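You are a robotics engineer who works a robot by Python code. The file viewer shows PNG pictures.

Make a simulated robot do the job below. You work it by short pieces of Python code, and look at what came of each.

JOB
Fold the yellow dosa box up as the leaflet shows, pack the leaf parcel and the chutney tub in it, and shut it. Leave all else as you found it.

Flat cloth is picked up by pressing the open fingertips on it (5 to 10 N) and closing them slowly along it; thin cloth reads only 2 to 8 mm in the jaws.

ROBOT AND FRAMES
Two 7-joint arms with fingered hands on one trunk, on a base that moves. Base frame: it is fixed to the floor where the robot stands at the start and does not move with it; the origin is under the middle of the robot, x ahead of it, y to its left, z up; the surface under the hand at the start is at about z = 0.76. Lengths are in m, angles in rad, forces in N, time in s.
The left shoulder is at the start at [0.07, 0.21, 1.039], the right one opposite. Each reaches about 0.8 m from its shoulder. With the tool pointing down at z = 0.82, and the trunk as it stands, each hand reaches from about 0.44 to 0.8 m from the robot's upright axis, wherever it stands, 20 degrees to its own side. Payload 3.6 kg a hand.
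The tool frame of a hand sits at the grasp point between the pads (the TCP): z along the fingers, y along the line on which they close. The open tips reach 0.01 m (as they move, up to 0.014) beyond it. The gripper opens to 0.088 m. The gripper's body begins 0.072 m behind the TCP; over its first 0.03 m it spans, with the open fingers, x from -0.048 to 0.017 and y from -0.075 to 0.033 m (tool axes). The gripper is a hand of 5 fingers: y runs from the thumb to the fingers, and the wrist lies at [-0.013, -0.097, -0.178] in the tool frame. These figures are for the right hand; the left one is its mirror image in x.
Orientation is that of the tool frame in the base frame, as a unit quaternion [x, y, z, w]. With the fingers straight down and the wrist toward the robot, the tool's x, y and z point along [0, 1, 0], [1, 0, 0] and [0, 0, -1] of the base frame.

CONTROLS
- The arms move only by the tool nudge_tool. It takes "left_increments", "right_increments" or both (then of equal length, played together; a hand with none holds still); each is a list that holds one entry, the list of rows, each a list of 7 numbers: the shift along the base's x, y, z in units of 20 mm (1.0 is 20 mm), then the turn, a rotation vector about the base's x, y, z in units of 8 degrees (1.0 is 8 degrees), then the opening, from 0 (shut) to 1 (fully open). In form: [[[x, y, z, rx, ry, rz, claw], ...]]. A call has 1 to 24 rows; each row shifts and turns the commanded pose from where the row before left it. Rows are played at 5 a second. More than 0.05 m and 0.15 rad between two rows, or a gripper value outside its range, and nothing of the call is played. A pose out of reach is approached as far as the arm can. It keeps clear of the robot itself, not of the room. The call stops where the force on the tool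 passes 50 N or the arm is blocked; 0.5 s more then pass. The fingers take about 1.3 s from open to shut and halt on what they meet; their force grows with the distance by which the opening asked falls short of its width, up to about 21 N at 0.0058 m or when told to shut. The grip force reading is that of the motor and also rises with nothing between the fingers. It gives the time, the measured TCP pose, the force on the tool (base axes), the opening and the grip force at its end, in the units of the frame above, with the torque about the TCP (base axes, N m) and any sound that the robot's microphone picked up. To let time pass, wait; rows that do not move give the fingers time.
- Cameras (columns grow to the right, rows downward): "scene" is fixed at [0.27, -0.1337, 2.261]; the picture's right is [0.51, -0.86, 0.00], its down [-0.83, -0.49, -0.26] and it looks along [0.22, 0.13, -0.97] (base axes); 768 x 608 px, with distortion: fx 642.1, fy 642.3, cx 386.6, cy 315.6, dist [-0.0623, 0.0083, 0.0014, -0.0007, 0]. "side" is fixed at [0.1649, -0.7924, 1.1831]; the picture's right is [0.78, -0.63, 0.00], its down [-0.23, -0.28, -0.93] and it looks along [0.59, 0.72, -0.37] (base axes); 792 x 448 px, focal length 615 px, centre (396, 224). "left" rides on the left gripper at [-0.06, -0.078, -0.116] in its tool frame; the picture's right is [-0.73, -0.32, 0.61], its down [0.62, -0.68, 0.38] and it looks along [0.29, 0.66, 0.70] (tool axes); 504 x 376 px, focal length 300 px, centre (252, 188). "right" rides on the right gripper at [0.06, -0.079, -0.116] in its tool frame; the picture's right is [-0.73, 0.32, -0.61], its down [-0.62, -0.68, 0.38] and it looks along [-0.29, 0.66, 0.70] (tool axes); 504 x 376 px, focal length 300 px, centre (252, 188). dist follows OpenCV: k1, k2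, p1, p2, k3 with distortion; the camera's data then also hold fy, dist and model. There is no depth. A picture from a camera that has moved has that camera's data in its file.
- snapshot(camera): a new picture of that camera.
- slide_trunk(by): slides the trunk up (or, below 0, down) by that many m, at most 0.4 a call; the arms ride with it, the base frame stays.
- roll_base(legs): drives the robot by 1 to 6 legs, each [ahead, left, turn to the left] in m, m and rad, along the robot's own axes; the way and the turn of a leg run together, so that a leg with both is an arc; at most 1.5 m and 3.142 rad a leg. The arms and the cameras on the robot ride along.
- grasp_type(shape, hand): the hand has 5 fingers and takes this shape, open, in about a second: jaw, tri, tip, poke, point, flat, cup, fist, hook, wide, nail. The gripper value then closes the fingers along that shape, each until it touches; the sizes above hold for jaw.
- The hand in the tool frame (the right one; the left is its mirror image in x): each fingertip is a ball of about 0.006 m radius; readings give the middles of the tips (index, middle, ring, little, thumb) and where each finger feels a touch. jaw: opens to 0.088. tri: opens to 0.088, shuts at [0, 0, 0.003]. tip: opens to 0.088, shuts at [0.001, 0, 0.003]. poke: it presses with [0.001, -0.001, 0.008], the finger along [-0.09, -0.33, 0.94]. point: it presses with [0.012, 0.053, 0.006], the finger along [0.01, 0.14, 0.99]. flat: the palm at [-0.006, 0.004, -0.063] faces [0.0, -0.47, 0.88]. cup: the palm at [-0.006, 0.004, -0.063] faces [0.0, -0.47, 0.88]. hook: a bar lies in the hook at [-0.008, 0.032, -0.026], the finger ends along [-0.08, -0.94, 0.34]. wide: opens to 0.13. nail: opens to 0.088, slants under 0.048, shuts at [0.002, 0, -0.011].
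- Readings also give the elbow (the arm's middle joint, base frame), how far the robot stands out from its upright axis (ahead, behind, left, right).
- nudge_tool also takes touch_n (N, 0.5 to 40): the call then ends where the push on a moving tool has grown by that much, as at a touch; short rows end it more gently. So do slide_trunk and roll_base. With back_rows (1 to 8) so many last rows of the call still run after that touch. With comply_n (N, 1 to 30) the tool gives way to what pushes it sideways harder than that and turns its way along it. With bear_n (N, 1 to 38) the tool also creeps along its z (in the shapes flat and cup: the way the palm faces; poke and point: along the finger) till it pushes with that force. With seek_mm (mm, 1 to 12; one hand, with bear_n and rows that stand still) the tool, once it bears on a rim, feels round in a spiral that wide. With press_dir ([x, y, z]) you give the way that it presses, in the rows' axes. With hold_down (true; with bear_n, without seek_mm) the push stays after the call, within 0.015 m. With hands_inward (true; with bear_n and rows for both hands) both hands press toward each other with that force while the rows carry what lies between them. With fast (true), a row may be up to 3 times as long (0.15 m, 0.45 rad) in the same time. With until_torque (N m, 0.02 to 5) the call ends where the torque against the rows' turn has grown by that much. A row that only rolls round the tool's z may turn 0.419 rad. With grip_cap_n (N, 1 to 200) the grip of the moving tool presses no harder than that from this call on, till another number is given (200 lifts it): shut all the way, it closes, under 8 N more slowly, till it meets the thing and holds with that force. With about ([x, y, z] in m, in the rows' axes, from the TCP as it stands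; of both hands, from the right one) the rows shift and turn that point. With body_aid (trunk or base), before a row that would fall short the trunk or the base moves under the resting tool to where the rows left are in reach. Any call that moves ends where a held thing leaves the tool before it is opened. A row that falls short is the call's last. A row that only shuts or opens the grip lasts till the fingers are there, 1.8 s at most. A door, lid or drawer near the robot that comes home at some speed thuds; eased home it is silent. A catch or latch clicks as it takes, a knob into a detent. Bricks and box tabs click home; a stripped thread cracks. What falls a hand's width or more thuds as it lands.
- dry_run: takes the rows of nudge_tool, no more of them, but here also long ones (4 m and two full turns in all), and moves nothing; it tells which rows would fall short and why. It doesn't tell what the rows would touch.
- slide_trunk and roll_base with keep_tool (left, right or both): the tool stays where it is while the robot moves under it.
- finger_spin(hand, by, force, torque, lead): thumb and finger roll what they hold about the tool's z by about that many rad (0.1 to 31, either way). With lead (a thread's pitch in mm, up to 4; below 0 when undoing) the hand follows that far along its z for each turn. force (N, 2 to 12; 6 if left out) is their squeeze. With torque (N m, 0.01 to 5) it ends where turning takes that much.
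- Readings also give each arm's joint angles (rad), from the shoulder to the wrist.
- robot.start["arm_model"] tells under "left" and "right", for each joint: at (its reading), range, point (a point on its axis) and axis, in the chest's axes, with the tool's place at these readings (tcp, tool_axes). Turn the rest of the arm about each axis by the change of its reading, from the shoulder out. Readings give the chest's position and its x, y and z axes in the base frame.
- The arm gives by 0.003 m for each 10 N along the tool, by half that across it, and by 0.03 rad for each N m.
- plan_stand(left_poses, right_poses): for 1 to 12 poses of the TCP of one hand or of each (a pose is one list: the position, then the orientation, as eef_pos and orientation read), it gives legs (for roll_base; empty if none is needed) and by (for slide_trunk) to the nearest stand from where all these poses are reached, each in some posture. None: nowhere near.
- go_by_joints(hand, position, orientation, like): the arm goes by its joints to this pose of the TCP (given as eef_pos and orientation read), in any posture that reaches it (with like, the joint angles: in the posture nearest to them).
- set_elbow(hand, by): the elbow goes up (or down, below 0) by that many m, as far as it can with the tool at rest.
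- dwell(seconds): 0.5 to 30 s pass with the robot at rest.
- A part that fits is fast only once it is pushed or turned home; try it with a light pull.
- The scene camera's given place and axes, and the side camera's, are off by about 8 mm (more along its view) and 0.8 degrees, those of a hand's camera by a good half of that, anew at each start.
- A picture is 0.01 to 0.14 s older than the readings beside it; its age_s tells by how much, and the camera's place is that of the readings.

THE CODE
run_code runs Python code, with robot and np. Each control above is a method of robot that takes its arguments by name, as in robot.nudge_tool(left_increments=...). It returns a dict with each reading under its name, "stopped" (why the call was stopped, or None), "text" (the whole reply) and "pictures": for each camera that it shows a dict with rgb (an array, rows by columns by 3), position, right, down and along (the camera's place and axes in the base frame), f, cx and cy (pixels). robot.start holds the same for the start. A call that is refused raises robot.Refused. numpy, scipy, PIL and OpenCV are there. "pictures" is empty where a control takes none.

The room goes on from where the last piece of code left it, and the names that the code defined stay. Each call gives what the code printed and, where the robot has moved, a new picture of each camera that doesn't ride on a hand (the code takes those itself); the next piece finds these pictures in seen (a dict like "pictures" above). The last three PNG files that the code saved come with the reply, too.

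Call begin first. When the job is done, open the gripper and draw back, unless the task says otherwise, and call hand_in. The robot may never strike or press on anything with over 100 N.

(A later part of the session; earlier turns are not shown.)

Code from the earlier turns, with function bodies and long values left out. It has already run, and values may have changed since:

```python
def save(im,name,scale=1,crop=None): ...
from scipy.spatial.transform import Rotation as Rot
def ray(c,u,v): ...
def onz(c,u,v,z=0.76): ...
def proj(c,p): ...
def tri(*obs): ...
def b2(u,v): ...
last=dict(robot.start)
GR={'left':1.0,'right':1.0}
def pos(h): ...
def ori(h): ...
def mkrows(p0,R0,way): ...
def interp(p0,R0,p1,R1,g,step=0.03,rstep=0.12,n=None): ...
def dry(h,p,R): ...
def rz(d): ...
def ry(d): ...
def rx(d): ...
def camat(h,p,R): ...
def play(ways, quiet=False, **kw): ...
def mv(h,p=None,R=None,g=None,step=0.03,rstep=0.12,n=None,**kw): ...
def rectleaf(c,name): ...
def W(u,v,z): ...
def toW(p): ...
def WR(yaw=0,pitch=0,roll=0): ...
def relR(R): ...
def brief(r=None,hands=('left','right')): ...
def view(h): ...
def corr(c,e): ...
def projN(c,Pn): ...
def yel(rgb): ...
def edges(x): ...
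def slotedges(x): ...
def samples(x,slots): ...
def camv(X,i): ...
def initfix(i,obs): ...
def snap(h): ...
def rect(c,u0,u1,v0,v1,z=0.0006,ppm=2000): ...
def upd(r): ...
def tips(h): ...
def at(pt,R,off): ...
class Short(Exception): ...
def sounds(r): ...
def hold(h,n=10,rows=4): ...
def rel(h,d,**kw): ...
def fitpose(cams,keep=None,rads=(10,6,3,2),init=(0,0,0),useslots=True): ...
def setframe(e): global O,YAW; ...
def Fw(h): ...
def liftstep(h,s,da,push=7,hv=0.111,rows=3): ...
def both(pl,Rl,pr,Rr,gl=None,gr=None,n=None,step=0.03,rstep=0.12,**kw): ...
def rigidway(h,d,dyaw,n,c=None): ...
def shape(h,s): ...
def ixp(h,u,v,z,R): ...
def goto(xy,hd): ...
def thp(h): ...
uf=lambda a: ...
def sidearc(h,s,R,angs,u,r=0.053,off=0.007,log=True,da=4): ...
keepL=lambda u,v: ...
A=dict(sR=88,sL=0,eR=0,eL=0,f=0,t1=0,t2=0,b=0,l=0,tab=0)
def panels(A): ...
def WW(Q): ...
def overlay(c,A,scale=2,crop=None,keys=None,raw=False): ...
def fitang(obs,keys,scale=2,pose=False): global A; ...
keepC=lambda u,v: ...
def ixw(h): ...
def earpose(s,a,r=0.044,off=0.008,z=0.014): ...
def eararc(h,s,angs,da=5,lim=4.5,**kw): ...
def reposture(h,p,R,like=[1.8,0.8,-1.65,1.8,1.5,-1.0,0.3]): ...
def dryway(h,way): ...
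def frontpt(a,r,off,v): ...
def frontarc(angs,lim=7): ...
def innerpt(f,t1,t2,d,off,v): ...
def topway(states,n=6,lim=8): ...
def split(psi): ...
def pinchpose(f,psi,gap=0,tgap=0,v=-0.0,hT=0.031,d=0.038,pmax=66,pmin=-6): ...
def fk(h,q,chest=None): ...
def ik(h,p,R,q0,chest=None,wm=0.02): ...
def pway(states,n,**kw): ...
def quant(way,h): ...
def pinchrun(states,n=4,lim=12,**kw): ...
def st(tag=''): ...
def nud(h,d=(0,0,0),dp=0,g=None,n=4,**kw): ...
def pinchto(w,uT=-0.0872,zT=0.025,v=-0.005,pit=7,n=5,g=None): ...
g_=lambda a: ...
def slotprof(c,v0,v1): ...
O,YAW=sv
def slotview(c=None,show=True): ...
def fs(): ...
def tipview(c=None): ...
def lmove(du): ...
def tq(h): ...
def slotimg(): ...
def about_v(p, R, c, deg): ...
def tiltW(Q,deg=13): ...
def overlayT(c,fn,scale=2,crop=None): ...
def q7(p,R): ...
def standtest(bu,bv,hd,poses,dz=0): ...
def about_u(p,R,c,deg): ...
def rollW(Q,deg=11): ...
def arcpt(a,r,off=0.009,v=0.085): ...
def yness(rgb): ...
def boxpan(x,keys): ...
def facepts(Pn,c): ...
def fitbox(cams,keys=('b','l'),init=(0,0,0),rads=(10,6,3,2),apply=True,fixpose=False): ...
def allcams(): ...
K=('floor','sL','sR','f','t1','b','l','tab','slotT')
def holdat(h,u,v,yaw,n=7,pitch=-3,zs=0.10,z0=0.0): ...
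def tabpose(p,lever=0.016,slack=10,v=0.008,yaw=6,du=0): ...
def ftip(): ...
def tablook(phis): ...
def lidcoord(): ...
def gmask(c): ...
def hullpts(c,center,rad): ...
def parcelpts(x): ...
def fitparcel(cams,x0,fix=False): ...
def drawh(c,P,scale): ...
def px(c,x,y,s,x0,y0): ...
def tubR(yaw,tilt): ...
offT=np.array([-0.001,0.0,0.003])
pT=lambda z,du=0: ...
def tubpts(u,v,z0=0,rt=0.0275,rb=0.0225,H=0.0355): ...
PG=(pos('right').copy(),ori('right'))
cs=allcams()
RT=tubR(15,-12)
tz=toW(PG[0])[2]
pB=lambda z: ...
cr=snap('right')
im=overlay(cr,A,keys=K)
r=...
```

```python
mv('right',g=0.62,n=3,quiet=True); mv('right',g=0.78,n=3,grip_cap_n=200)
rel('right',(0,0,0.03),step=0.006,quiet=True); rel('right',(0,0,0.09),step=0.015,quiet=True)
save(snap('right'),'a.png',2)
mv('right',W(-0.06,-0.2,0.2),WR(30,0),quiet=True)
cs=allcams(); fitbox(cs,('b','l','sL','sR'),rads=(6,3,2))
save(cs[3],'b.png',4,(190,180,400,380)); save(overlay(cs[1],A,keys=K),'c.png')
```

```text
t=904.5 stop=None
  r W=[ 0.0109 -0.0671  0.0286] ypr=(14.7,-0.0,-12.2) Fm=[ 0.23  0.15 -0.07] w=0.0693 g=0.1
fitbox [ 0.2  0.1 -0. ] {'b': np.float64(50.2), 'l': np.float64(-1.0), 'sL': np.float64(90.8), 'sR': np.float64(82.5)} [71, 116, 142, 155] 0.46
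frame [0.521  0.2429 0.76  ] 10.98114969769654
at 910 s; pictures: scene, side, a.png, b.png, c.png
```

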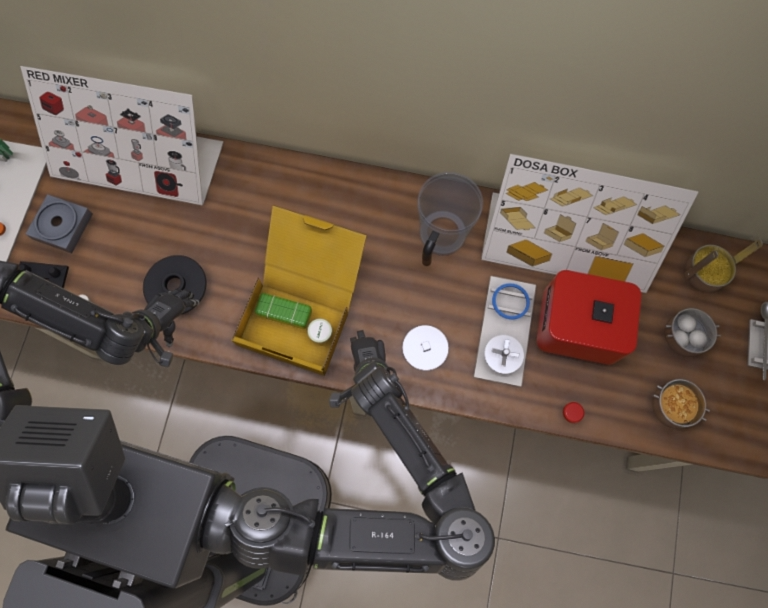

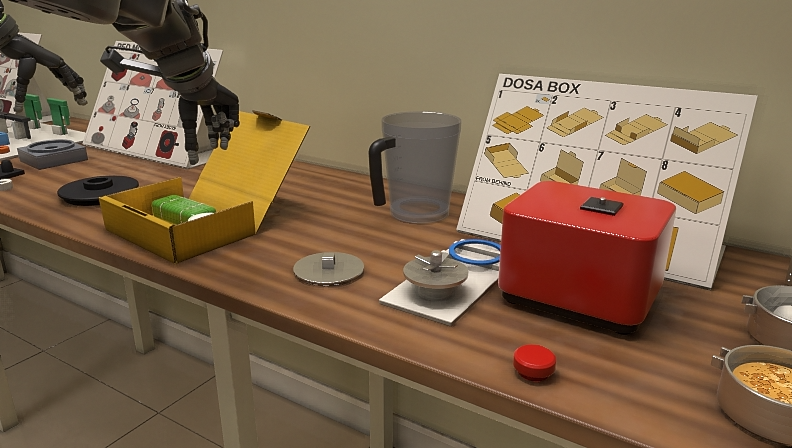

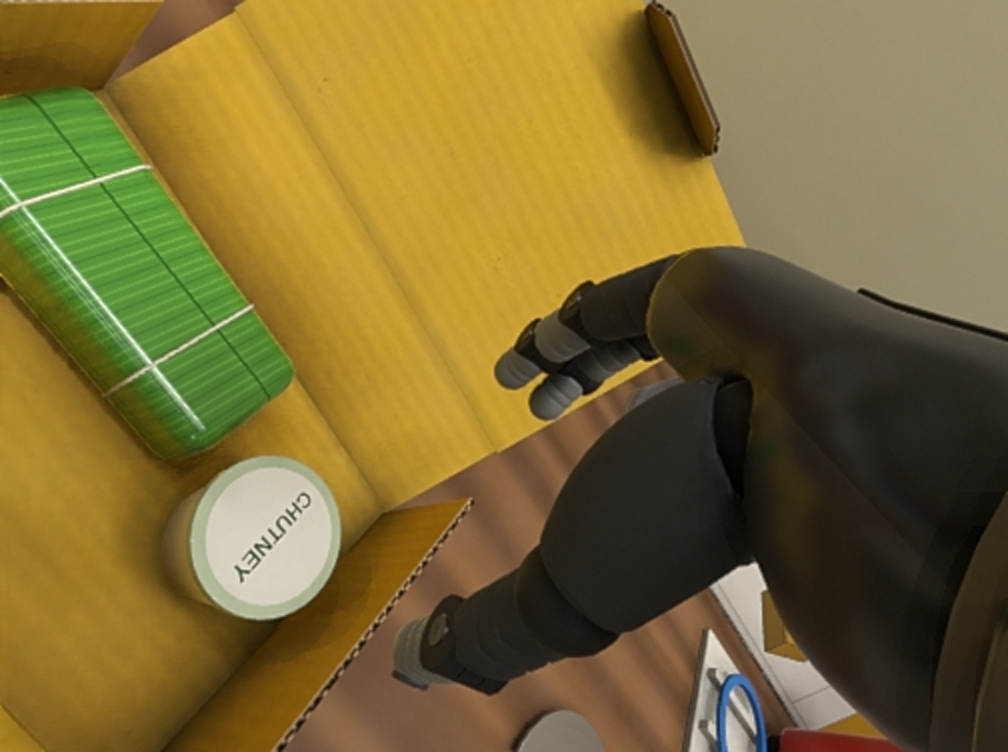

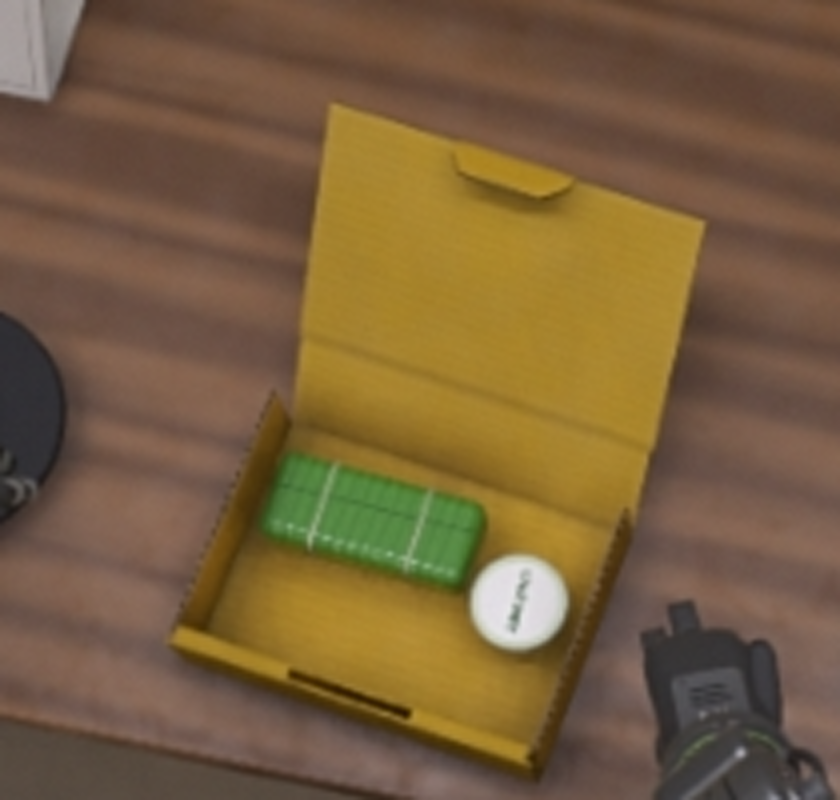

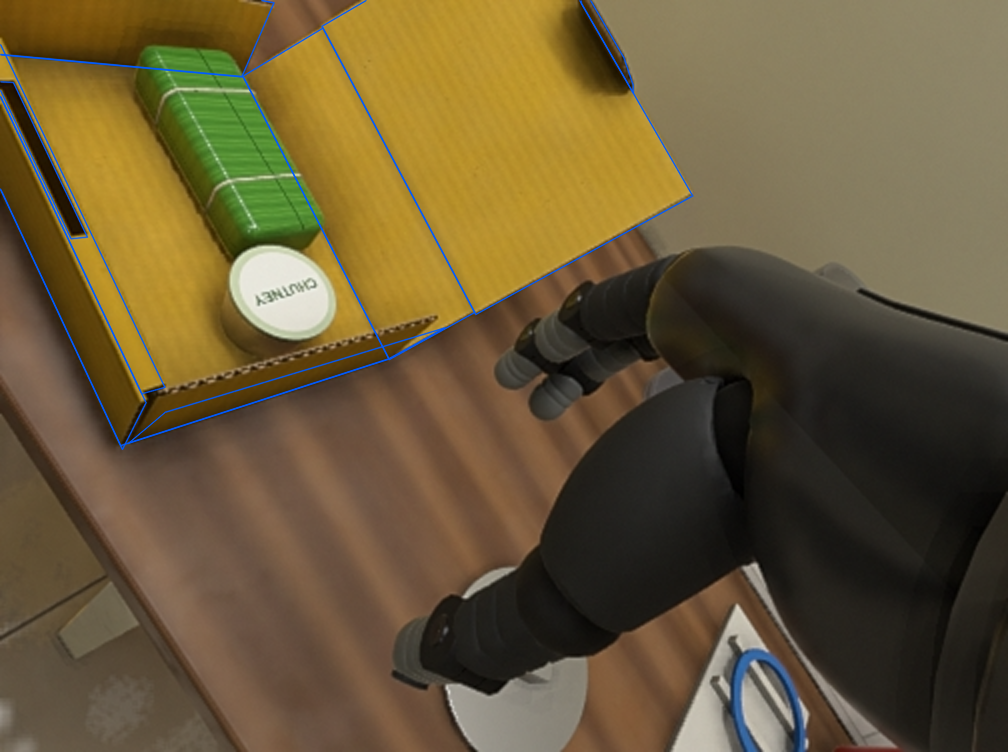

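```python
A.update(sR=90,sL=90)
shape('right','jaw'); shape('left','fist')
FT=np.array([-0.002,0.0485,0.003])   # index/middle tip centres, jaw open
def lidfinger(th,r=0.133):
    b=min(90,49+(th-50)*0.69); H=np.array([0.0805+0.0645*np.cos(np.radians(b)),0,0.0012+0.0645*np.sin(np.radians(b))])
    t=np.radians(th); d=np.array([np.cos(t),0,np.sin(t)]); n=np.array([-np.sin(t),0,np.cos(t)])
    if th<90: return H+0.158*d+[0.0085,0,-0.025]
    return H+r*d-0.0085*n
def lidpose(th,r=0.133,v=0.008,du=0,dz=0):
    p=np.interp(th,[50,110,165],[0,0,24]); R=WR(0,p); return at(WW(lidfinger(th,r)+[du,v,dz]),R,FT),R
ths=[50,70,90,110,130,150,165,180]
for b in [(-0.49,0.04,2),(-0.53,0.08,0),(-0.55,0.12,0)]:
    for dz in (0,-0.08):
        standtest(*b,[('right',)+lidpose(t) for t in (50,90,130,165,180)],dz=dz)
dryway('right',[lidpose(50,du=0.02,dz=0.06)+(1,)]+[lidpose(t)+(1,) for t in ths])
print(last['right_joint angles'])
```

```text
right jaw [[0.0053, 0.0501, 0.0021], [-0.0094, 0.0505, 0.0035], [-0.0226, 0.0426, 0.0004], [-0.036, 0.0422, -0.0133], [0.0006, -0.0495, 0.0008]]
left fist [[-0.0048, -0.005, -0.045], [0.0082, -0.0055, -0.0459], [0.0206, -0.0076, -0.0488], [0.0312, -0.0092, -0.0507], [-0.0171, 0.0168, -0.0175]]
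-0.49 0.04 2 0 r e0.000 m0.45 q4 1.06| r e0.000 m0.29 q4 1.80| r e0.001 m0.10 q4 2.19| r e0.424 m0.00 q4 2.10| r e0.450 m0.00 q4 2.02|
-0.49 0.04 2 -0.08 r e0.000 m0.40 q4 1.18| r e0.000 m0.31 q4 1.86| r e0.000 m0.18 q4 2.29| r e0.235 m0.00 q4 2.31| r e0.369 m0.00 q4 2.23|
-0.53 0.08 0 0 r e0.000 m0.53 q4 0.72| r e0.000 m0.34 q4 1.66| r e0.000 m0.14 q4 2.10| r e0.000 m0.38 q4 2.06| r e0.000 m0.53 q4 1.97|
-0.53 0.08 0 -0.08 r e0.000 m0.45 q4 0.89| r e0.000 m0.33 q4 1.71| r e0.000 m0.20 q4 2.20| r e0.187 m0.00 q4 2.27| r e0.250 m0.00 q4 2.20|
-0.55 0.12 0 0 r e0.000 m0.51 q4 0.54| r e0.000 m0.37 q4 1.61| r e0.000 m0.19 q4 2.08| r e0.000 m0.39 q4 2.06| r e0.000 m0.54 q4 1.97|
-0.55 0.12 0 -0.08 r e0.000 m0.49 q4 0.76| r e0.000 m0.35 q4 1.66| r e0.000 m0.21 q4 2.18| r e0.096 m0.00 q4 2.27| r e0.136 m0.00 q4 2.21|
  dry: right hand would fall short: row 7, 8, 9 (row 7: joint 3, 6 at its end (1 is at the shoulder); short by 0.014 m and 0.052 rad; another posture of the arm reaches the last pose; with body_aid the robot looks for a place from which the rows are in reach)
[1.068, 1.443, -1.417, 2.279, 0.969, -0.764, 0.548]
at 912 s; pictures: scene, side
```

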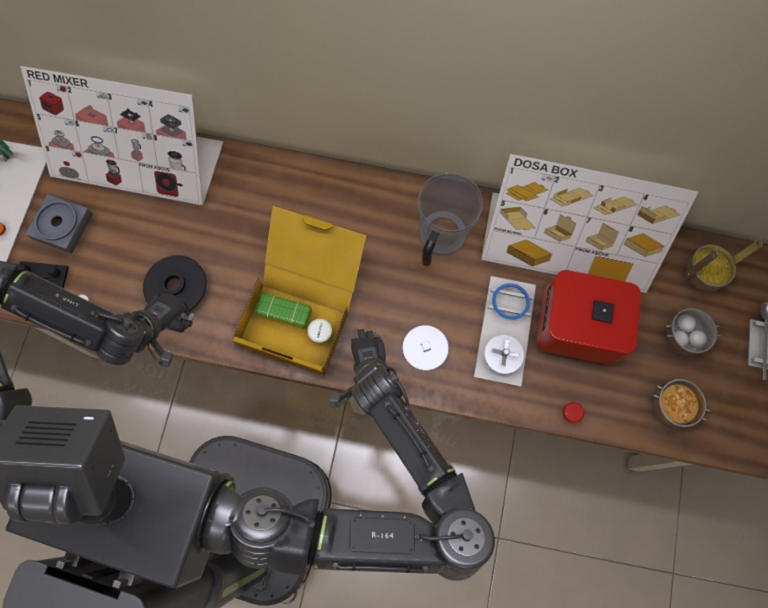

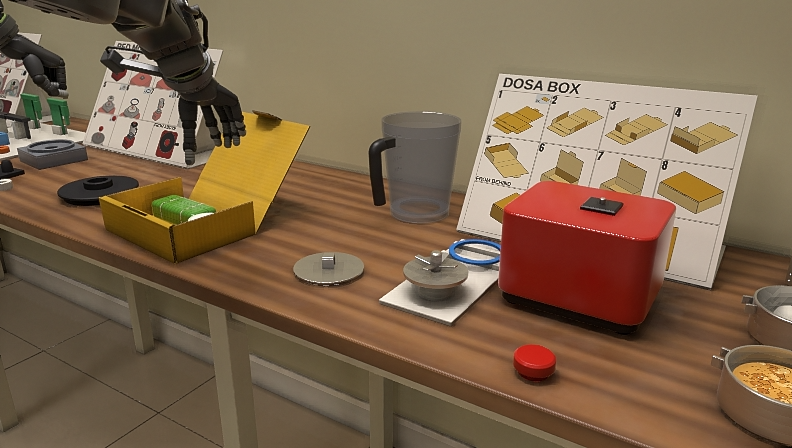

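```python
def lidpose(th,r=0.133,v=0.008,du=0,dz=0):
    p=np.interp(th,[50,90,130,165],[5,12,22,26]); R=WR(0,p); return at(WW(lidfinger(th,r)+[du,v,dz]),R,FT),R
def pathtest(bu,bv,hd,dz,poses,q0,h='right'):
    x,y,hh=last['robot x, y, heading']; b=W(bu,bv,0); Q=Rot.from_euler('z',hh-np.radians(YAW+hd)); q=np.array(q0); print(bu,bv,hd,dz)
    for p,R in poses:
        q,e,m=ik(h,Q.apply(p-[b[0],b[1],0])+[x,y,-dz],Q*R,q); print('    ',q.round(2),round(e,3),round(m,2))
ps=[lidpose(t) for t in (180,165,150,130,110,90,70,50)]
for b in [(-0.53,0.14,0,0.0),(-0.53,0.14,0,0.06),(-0.51,0.16,0,0.08)]:
    pathtest(*b,ps,[0.0,0.3,-0.5,2.0,0,-0.9,0.5])
```

```text
-0.53 0.14 0 0.0
     [-0.27  0.33 -0.48  2.02 -0.61 -0.76  0.89] 0.0 0.49
     [-0.25  0.33 -0.46  2.12 -0.52 -0.85  0.78] 0.0 0.39
     [-0.2   0.24 -0.39  2.18 -0.38 -0.96  0.57] 0.0 0.33
     [-0.07  0.13 -0.31  2.19 -0.25 -1.11  0.37] 0.0 0.3
     [ 0.12  0.02 -0.24  2.09 -0.17 -1.29  0.23] 0.0 0.13
     [ 1.21  0.72 -1.54  1.83  0.41 -1.15  1.37] 0.0 0.26
     [ 1.3   0.57 -1.61  1.46  0.61 -0.97  1.23] 0.0 0.45
     [ 1.22  0.34 -1.46  0.94  0.75 -0.82  0.88] 0.0 0.59
-0.53 0.14 0 0.06
     [-0.24  0.33 -0.53  1.8  -0.81 -0.64  1.14] 0.0 0.72
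     [-0.2   0.39 -0.57  1.91 -0.69 -0.75  1.07] 0.0 0.6
     [-0.17  0.36 -0.51  2.   -0.51 -0.84  0.87] 0.0 0.51
     [-0.08  0.27 -0.42  2.03 -0.33 -0.95  0.62] 0.0 0.47
     [ 0.08  0.17 -0.35  1.96 -0.18 -1.11  0.44] 0.0 0.31
     [ 0.72  0.6  -1.05  1.72  0.18 -1.14  1.07] 0.0 0.27
     [ 1.02  0.5  -1.33  1.34  0.42 -0.94  1.09] 0.0 0.47
     [ 1.07  0.23 -1.28  0.73  0.62 -0.71  0.77] 0.0 0.63
-0.51 0.16 0 0.08
     [-0.29  0.37 -0.51  1.77 -0.91 -0.57  1.27] 0.0 0.75
     [-0.25  0.46 -0.58  1.89 -0.78 -0.7   1.21] 0.0 0.62
     [-0.21  0.47 -0.55  1.99 -0.58 -0.79  1.03] 0.0 0.52
     [-0.14  0.38 -0.45  2.04 -0.35 -0.89  0.75] 0.0 0.47
     [ 0.01  0.27 -0.36  1.99 -0.16 -1.04  0.5 ] 0.0 0.37
     [ 0.32  0.38 -0.53  1.77  0.02 -1.13  0.63] 0.0 0.28
     [ 0.74  0.49 -0.96  1.41  0.27 -0.99  0.87] 0.0 0.43
     [ 0.93  0.29 -1.08  0.86  0.47 -0.75  0.73] 0.0 0.66
at 912 s; pictures: none, as the robot has not moved
```

```python
r=upd(robot.slide_trunk(by=0.07)); print(r['stopped'],last['chest position'],r['text'][:150])
goto(W(-0.51,0.16,0)[:2],YAW)
reposture('right',*lidpose(90,du=0.03,dz=0.09),like=[0.5,0.4,-0.7,1.7,0.1,-1.1,0.7])
RC=WR(-82,20); CO=np.array([-0.06,-0.078,-0.116])
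pc=at(W(-0.10,0.285,0.115),RC,CO); print(toW(pc))
mv('left',pc+[0,0,0.06],RC,quiet=True); mv('left',pc,RC,step=0.01,touch_n=5); print(tips('left'),last['left_joint angles'])
dryway('right',[lidpose(50,du=0.015,dz=0.07)+(1,),lidpose(50,du=0.015)+(1,)]+[lidpose(t)+(1,) for t in (50,60,70,80,90,100,110,130,150,165,180)])
cs=allcams(); fitbox(cs,('b','l'),rads=(6,3,2))
save(overlay(cs[0],A,keys=K),'a.png'); save(overlay(cs[1],A,keys=K),'b.png')
```

```text
None [0.0354, 0.1868, 1.3051] time_s: 913.5
left_eef_pos: [0.3807, 0.3955, 1.0544]
left_orientation: [0.677, 0.736, -0.001, 0.001]
left_force: [-0.6, 0.1, -0.7]
left_torque: [-0.03
[-0.0106, 0.3098, 0.193] None
[0.731, 0.611, -0.819, 1.847, 0.311, -1.306, 0.859] None
[-0.0249  0.1815  0.0327]
t=923.1 stop=None
  l W=[-0.0255  0.1807  0.0333] ypr=(-81.8,20.0,0.2) F=[-0.38  0.68 -0.3 ] w=0.0000 g=0.0
[[-0.0336  0.2016  0.0777]
 [-0.0211  0.203   0.0762]
 [-0.0081  0.2085  0.0792]
 [ 0.0009  0.211   0.0838]
 [-0.041   0.1695  0.0532]] [0.965, 0.4, -1.883, 1.014, -0.157, 0.506, 1.065]
  dry: every row is in reach
fitbox [-1.3 -2.8 -0. ] {'b': np.float64(51.0), 'l': np.float64(-1.9)} [104, 34, 174, 68] 0.44
frame [0.5203 0.2399 0.76  ] 10.966929711726388
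at 923 s; pictures: scene, side, a.png, b.png
```

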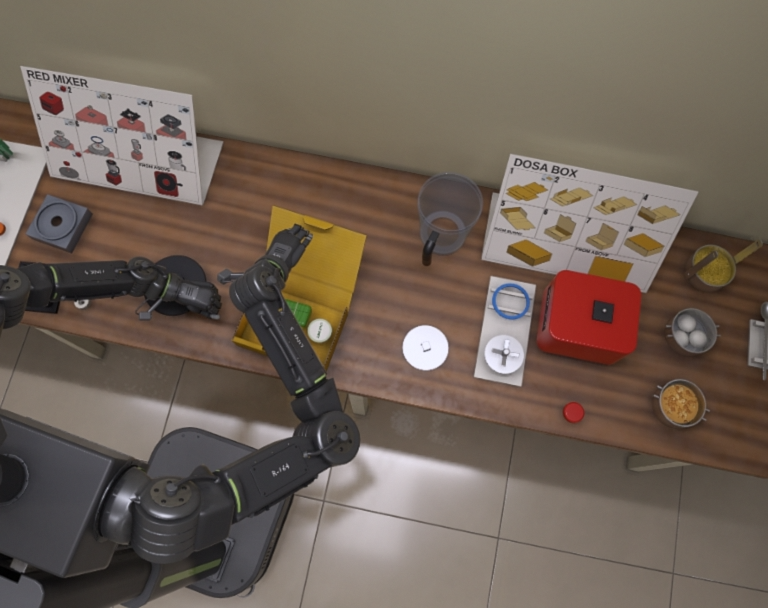

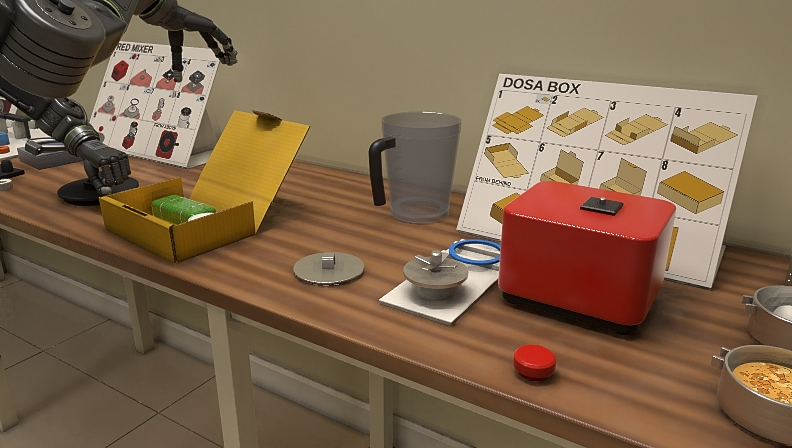

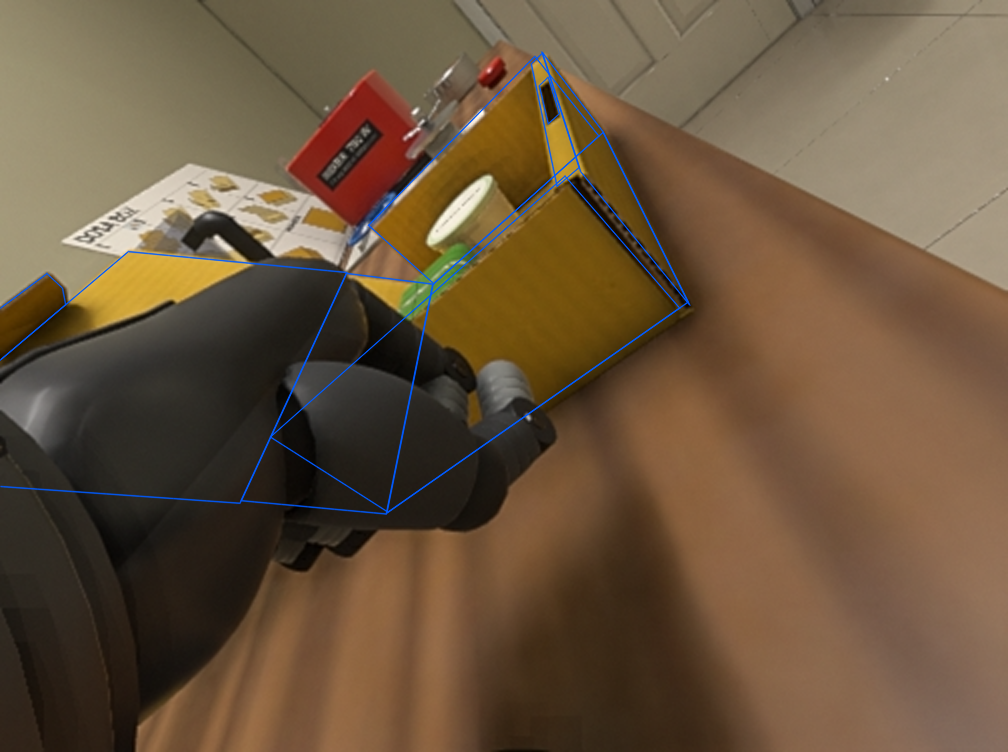

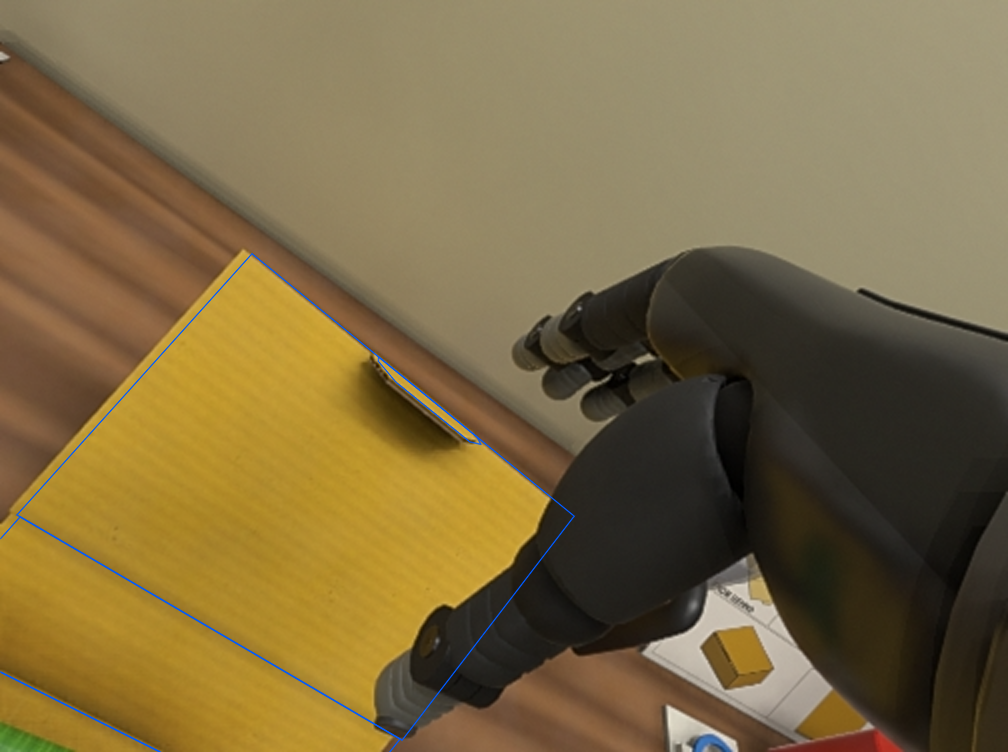

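```python
setframe([0.001,0.003,0])
mv('right',*lidpose(50,du=0.012,dz=0.06),step=0.02,quiet=True)
r=mv('right',*lidpose(50,du=0.012),step=0.006,touch_n=5); print(tips('right'))
assert not r['stopped']
save(snap('side'),'a.png',3,(60,20,360,280))
way=[lidpose(t)+(1,) for t in np.arange(50,121,2.5)]
play({'right':way})
cs=allcams(); A.update(b=90,l=30); fitbox(cs,('b','l'),rads=(10,6,3,2),apply=False)
save(overlay(cs[2],A,3,(60,20,360,280),keys=K),'b.png'); save(overlay(cs[0],A,keys=K),'c.png')
```

```text
frame [0.5207 0.2431 0.76  ] 10.966929711726388
t=928.1 stop=None
  r W=[0.1959 0.0084 0.1442] ypr=(0.1,5.3,-0.4) F=[ 0.23  0.67 -0.6 ] w=0.0881 g=0.2
[[ 0.246   0.0138  0.1467]
 [ 0.2465 -0.0009  0.1455]
 [ 0.2463 -0.0147  0.1485]
 [ 0.2414 -0.0269  0.1634]
 [ 0.1467  0.0089  0.1388]]
t=935.8 stop=None
  r W=[-0.0251  0.0102  0.172 ] ypr=(-0.3,19.1,0.1) F=[1.64 0.6  0.9 ] w=0.0853 g=0.1 right_touch=[[0.0053, 0.0382, 0.005], None, None, None, None]
fitbox [-4.7 -0.6  0.8] {'b': np.float64(88.2), 'l': np.float64(32.2)} [94, 53, 164, 108] 0.59
at 936 s; pictures: scene, side, a.png, b.png, c.png
```

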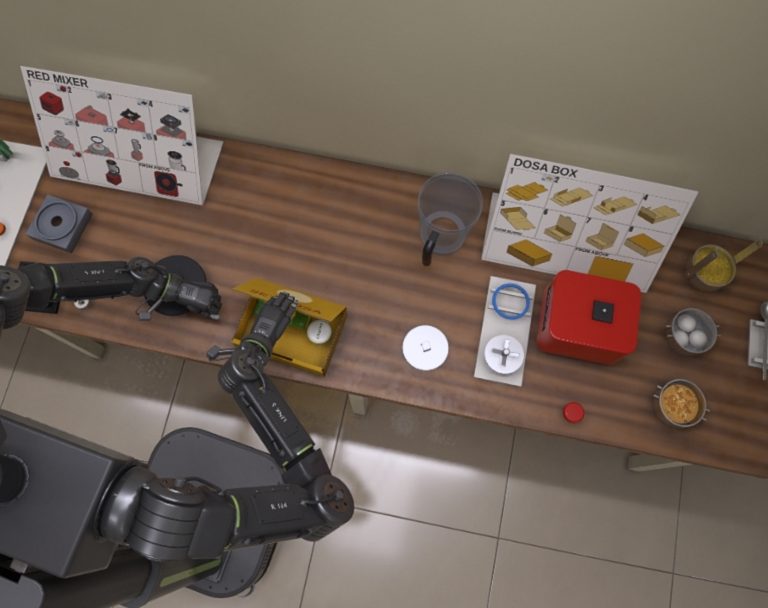

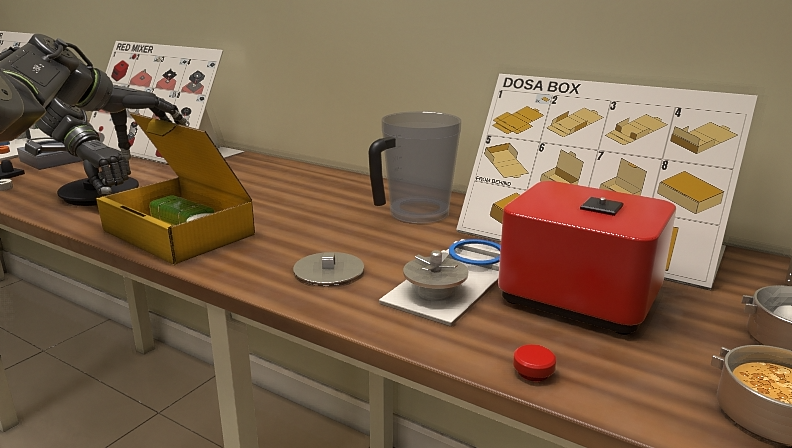

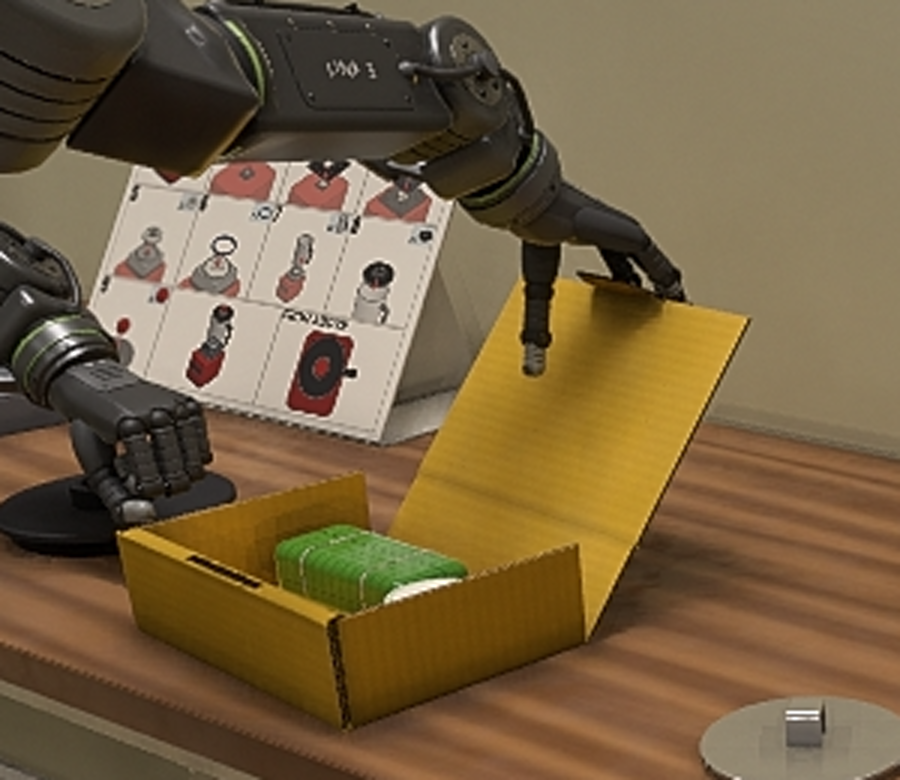

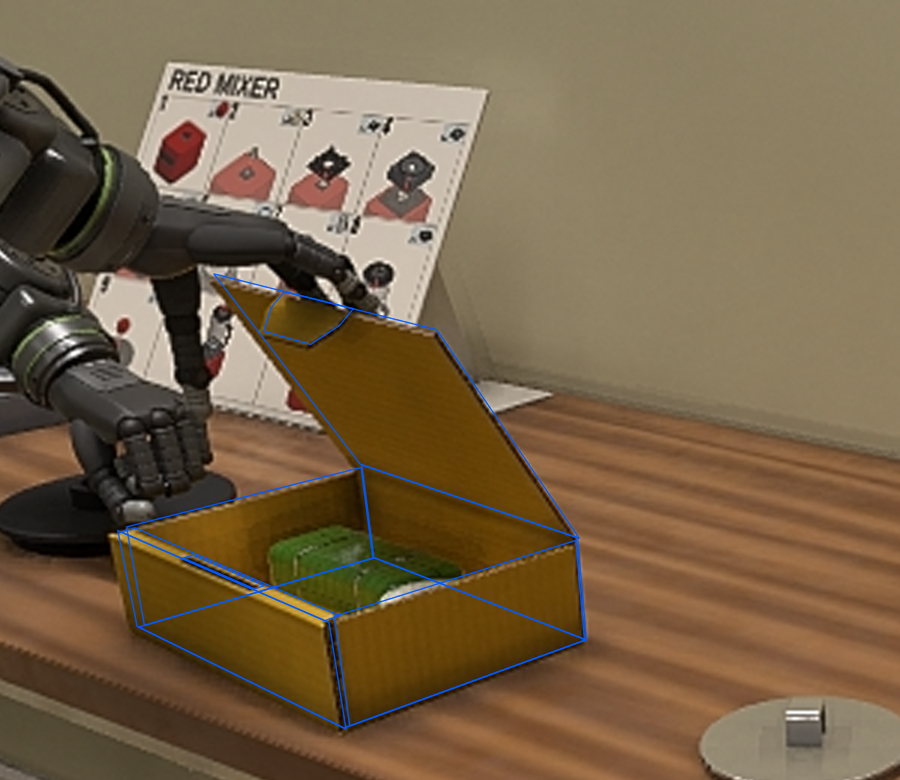

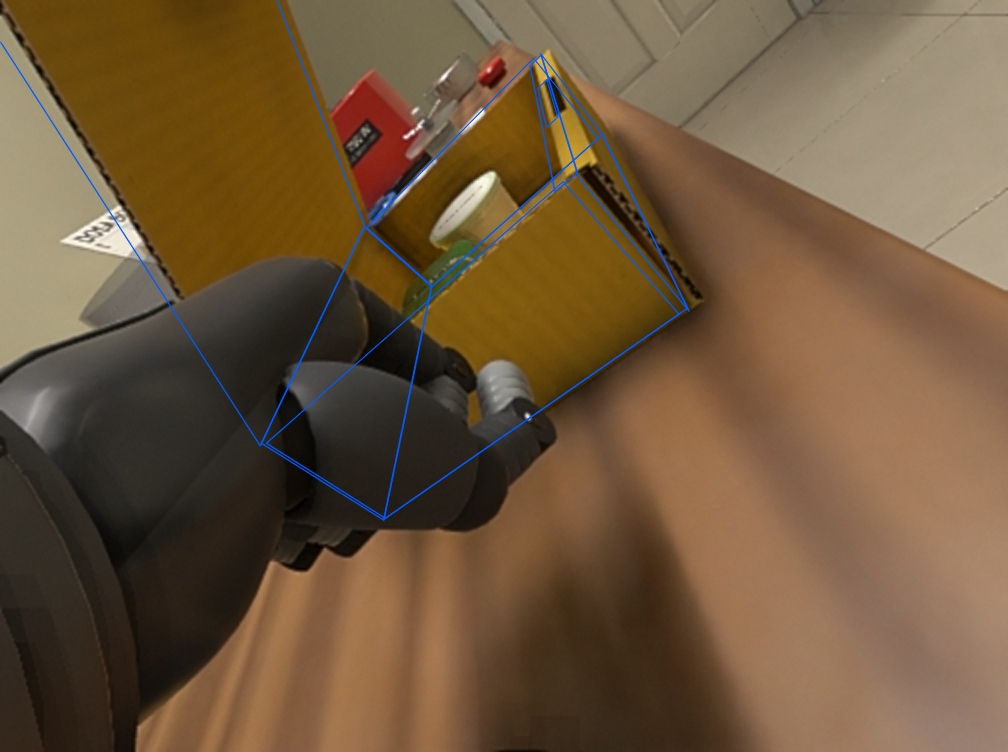

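```python
x=fitbox(cs,('b','l'),rads=(10,6,3,2),init=(-4.7,-0.6,0.8))
way=[lidpose(t)+(1,) for t in np.arange(122.5,141,2.5)]
play({'right':way})
cs=allcams(); A.update(b=90,l=50); x=fitbox(cs,('b','l'),rads=(10,6,3,2))
assert abs(x[0])<8
way=[lidpose(t)+(1,) for t in np.arange(142.5,158,2.5)]
play({'right':way})
cs=allcams(); A.update(b=90,l=67); x=fitbox(cs,('b','l'),rads=(10,6,3,2))
save(overlay(cs[2],A,4,(60,100,300,280),keys=K),'a.png'); save(overlay(cs[0],A,keys=K),'b.png'); save(overlay(cs[1],A,keys=K),'c.png')
```

```text
fitbox [-4.7 -0.6  0.8] {'b': np.float64(88.3), 'l': np.float64(32.1)} [95, 52, 164, 108] 0.59
frame [0.5162 0.2416 0.76  ] 11.724132286223824
t=938.1 stop=None
  r W=[-0.062   0.0111  0.1401] ypr=(-0.0,23.5,-0.0) F=[1.44 0.52 0.6 ] w=0.0849 g=0.0 right_touch=[[0.0051, 0.0405, 0.0048], None, None, None, None]
fitbox [-8.2 -0.7  0.9] {'b': np.float64(87.5), 'l': np.float64(52.4)} [88, 53, 175, 128] 0.64
frame [0.5082 0.2393 0.76  ] 12.579213903143508
Traceback (most recent call last):
  File "code148", line 5, in <module>
    assert abs(x[0])<8
           ^^^^^^^^^^^
AssertionError
at 938 s; pictures: scene, side
```

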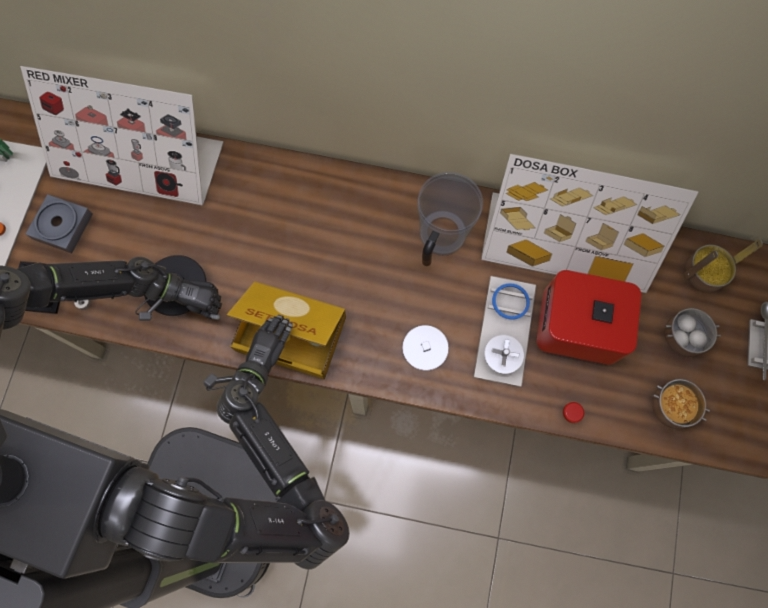

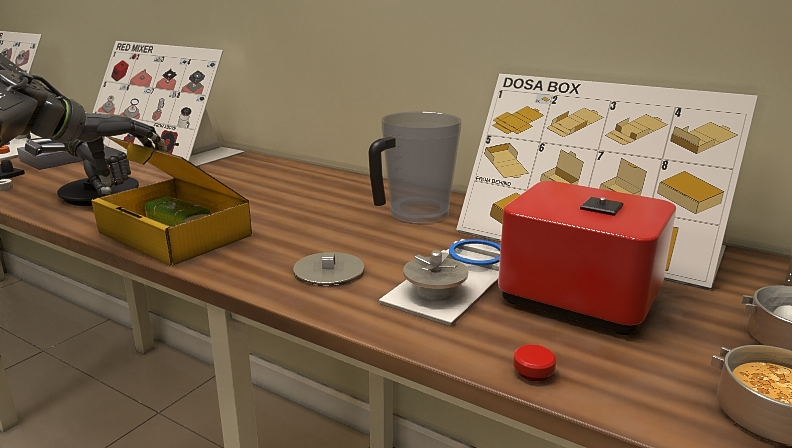

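```python
def hinge(): return np.array([0.0805+0.0645*np.cos(np.radians(A['b'])),0,0.0012+0.0645*np.sin(np.radians(A['b']))])
def swing(dth,dp=0,dr=0,step=2.0,**kw):
    f0=np.array(tips('right'))[0]; R0=ori('right'); off=R0.inv().apply(WW(f0)-pos('right')); H=hinge()+[0,f0[1],0]; r0=np.linalg.norm(f0-H); way=[]
    n=max(2,int(np.ceil(abs(dth)/step)))
    for t in np.linspace(0,1,n+1)[1:]:
        k=(r0+t*(dr-0.0073*np.radians(dth-dp)))/r0; f=H+ry(-dth*t).apply(f0-H)*k
        R=Rot.from_rotvec(rz(YAW).apply([0,-np.radians(dp*t),0]))*R0; way.append((at(WW(f),R,off),R,GR['right']))
    r=play({'right':way+[way[-1]]*3},**kw); print('r0',r0.round(4),'finger',tips('right')[0]); return r
swing(18,dp=3)
cs=allcams(); A.update(l=70); x=fitbox(cs,('b','l'),rads=(10,6,3,2))
save(overlay(cs[2],A,4,(60,100,300,280),keys=K),'a.png'); save(overlay(cs[0],A,keys=K),'b.png'); save(overlay(cs[1],A,keys=K),'c.png')
```

```text
t=941.1 stop=None
  r W=[-0.0733  0.012   0.1048] ypr=(-1.0,26.1,-0.0) Fm=[ 0.48 -0.5   1.1 ] w=0.0843 g=0.0 right_touch=[[0.0053, 0.039, 0.0064], None, None, None, None]
r0 0.1312 finger [-0.0346  0.0151  0.12  ]
fitbox [ 0.1 -0.6 -0.1] {'b': np.float64(87.4), 'l': np.float64(71.4)} [88, 63, 133, 125] 0.64
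frame [0.5085 0.2387 0.76  ] 12.446588538573765
at 941 s; pictures: scene, side, a.png, b.png, c.png
```

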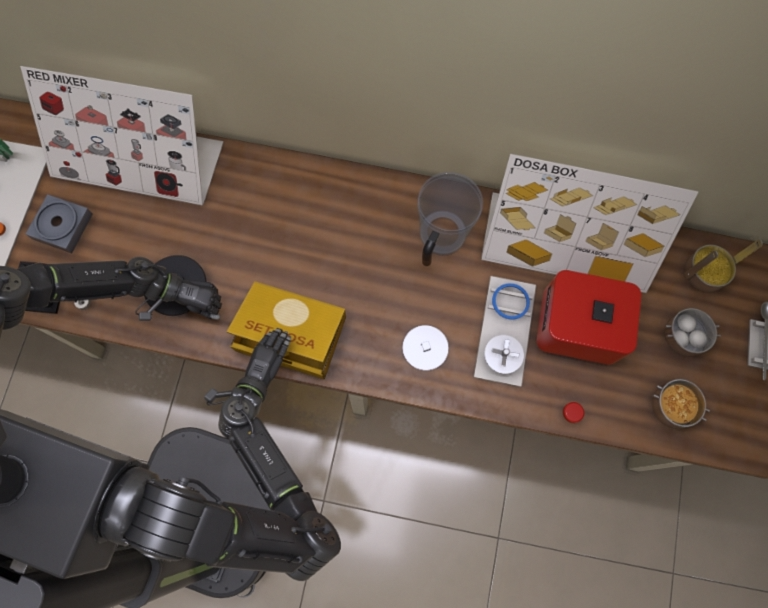

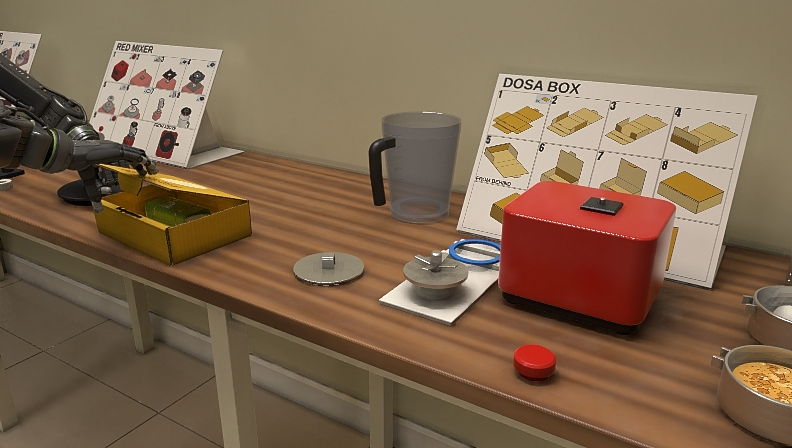

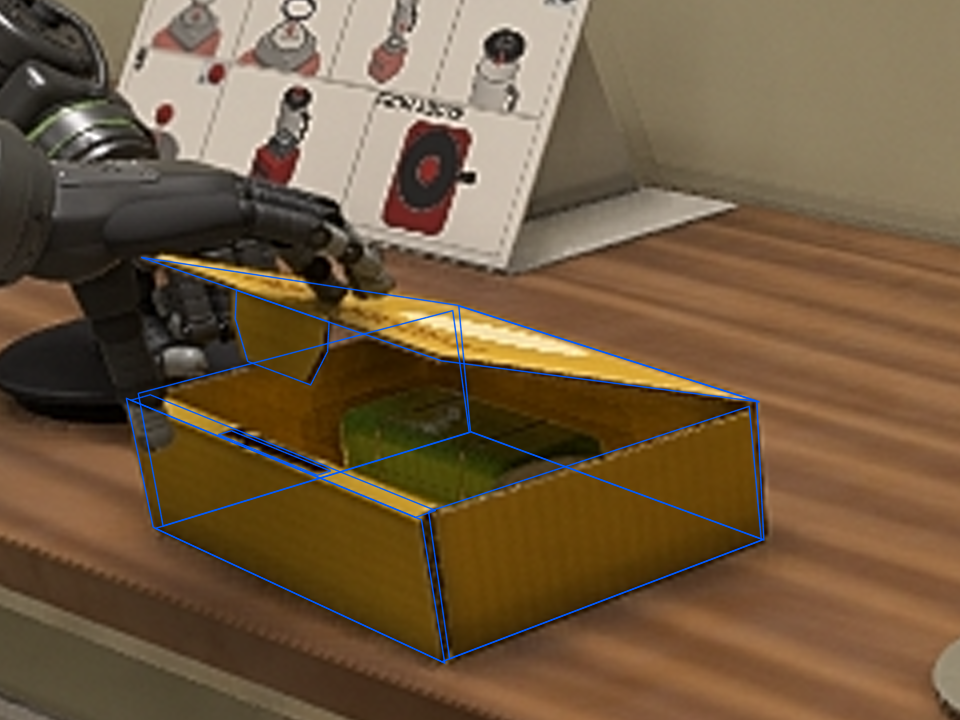

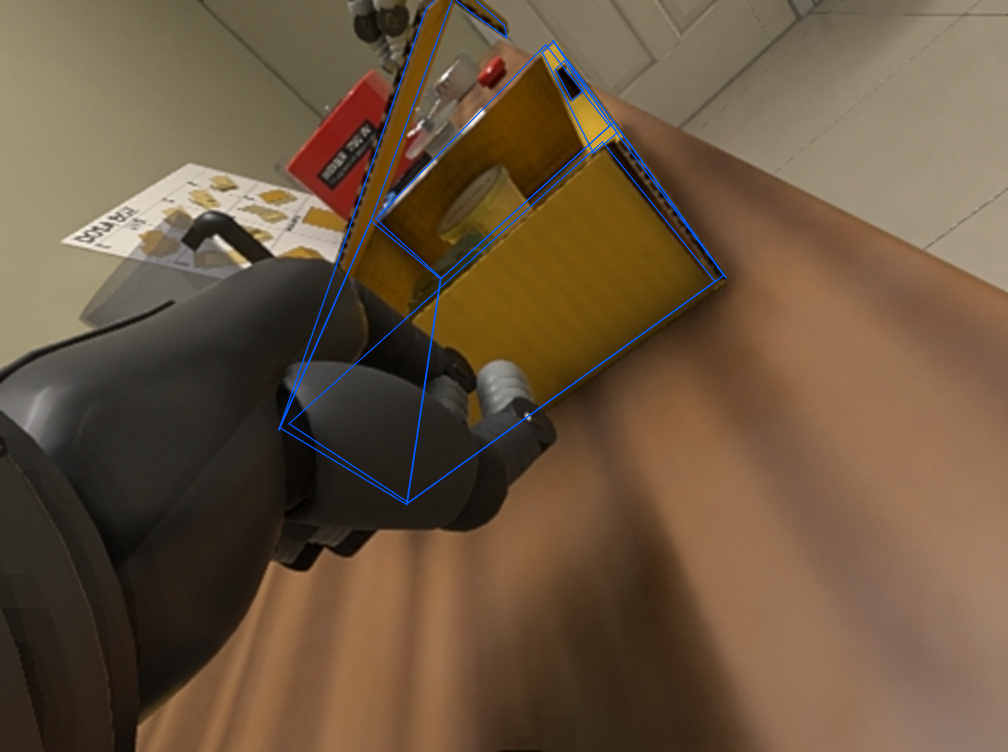

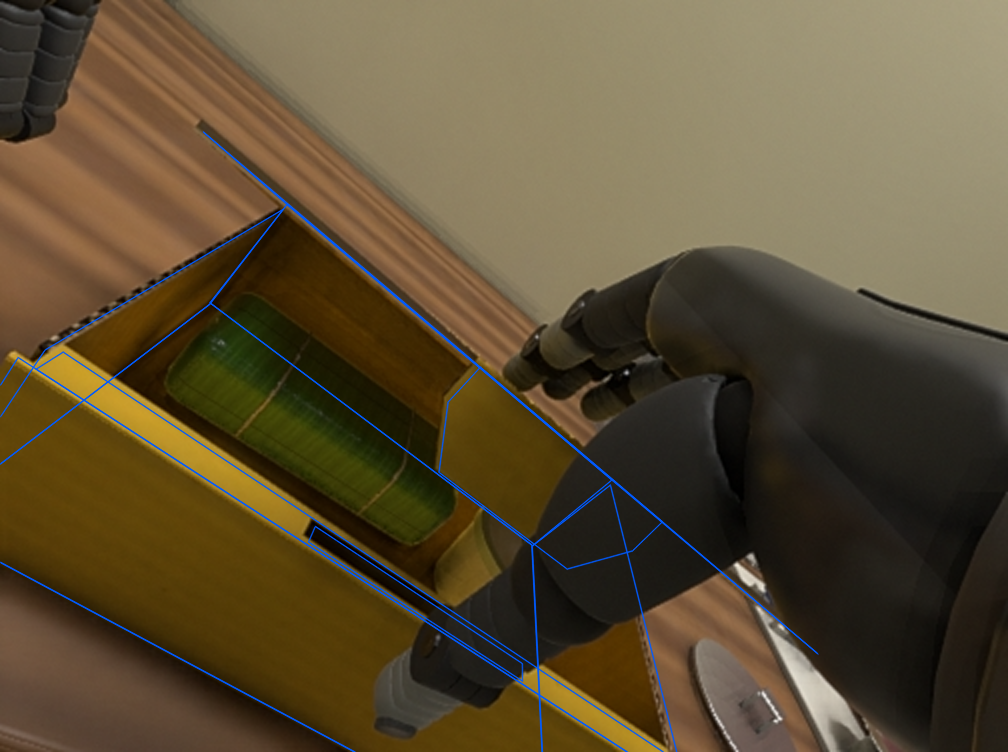

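```python
RC=WR(-98,27); pc=at(W(-0.080,0.268,0.105),RC,CO); print(toW(pc))
r=mv('left',pc,RC,step=0.008,rstep=0.05,touch_n=5); print(tips('left'))
swing(8.5)
cs=allcams(); A.update(l=80); x=fitbox(cs,('b','l'),rads=(6,3,2))
def zoom(c,pt,half,scale,name,ov=False):
    u,v=projN(c,WW(np.array([pt])))[0]; H,Wd=c['rgb'].shape[:2]; u=int(np.clip(u,half,Wd-half)); v=int(np.clip(v,half,H-half))
    im=overlay(c,A,scale,(u-half,v-half,u+half,v+half),keys=('slotT','tab'),raw=not ov)
    if name: save(im,name)
    return im
save(np.hstack([zoom(cs[0],(-0.077,0,0.068),40,8,None),zoom(cs[0],(-0.077,0,0.068),40,8,None,True)]),'a.png'); save(overlay(cs[0],A,keys=K),'b.png'); zoom(cs[1],(-0.077,0.03,0.068),80,5,'c.png')
```

```text
[-0.0376  0.1387  0.0371]
t=943.8 stop=None
  l W=[-0.0389  0.1401  0.0366] ypr=(-98.5,26.8,-0.1) F=[ 0.49 -0.11  0.3 ] w=0.0000 g=0.2
[[-0.0396  0.1675  0.0781]
 [-0.0273  0.1651  0.0766]
 [-0.0132  0.167   0.079 ]
 [-0.0037  0.1673  0.0834]
 [-0.0564  0.1362  0.0575]]
t=945.9 stop=None
  r W=[-0.0816  0.0126  0.0863] ypr=(-0.7,26.0,0.0) Fm=[0.64 0.36 0.66] w=0.0854 g=0.0 right_touch=[[0.0051, 0.0366, 0.0083], None, None, None, None]
r0 0.1302 finger [-0.0432  0.0168  0.0995]
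fitbox [ 0.   1.7 -0.1] {'b': np.float64(86.7), 'l': np.float64(81.8)} [88, 67, 140, 132] 0.53
frame [0.5081 0.2403 0.76  ] 12.384589434788287
at 946 s; pictures: scene, side, a.png, b.png, c.png
```

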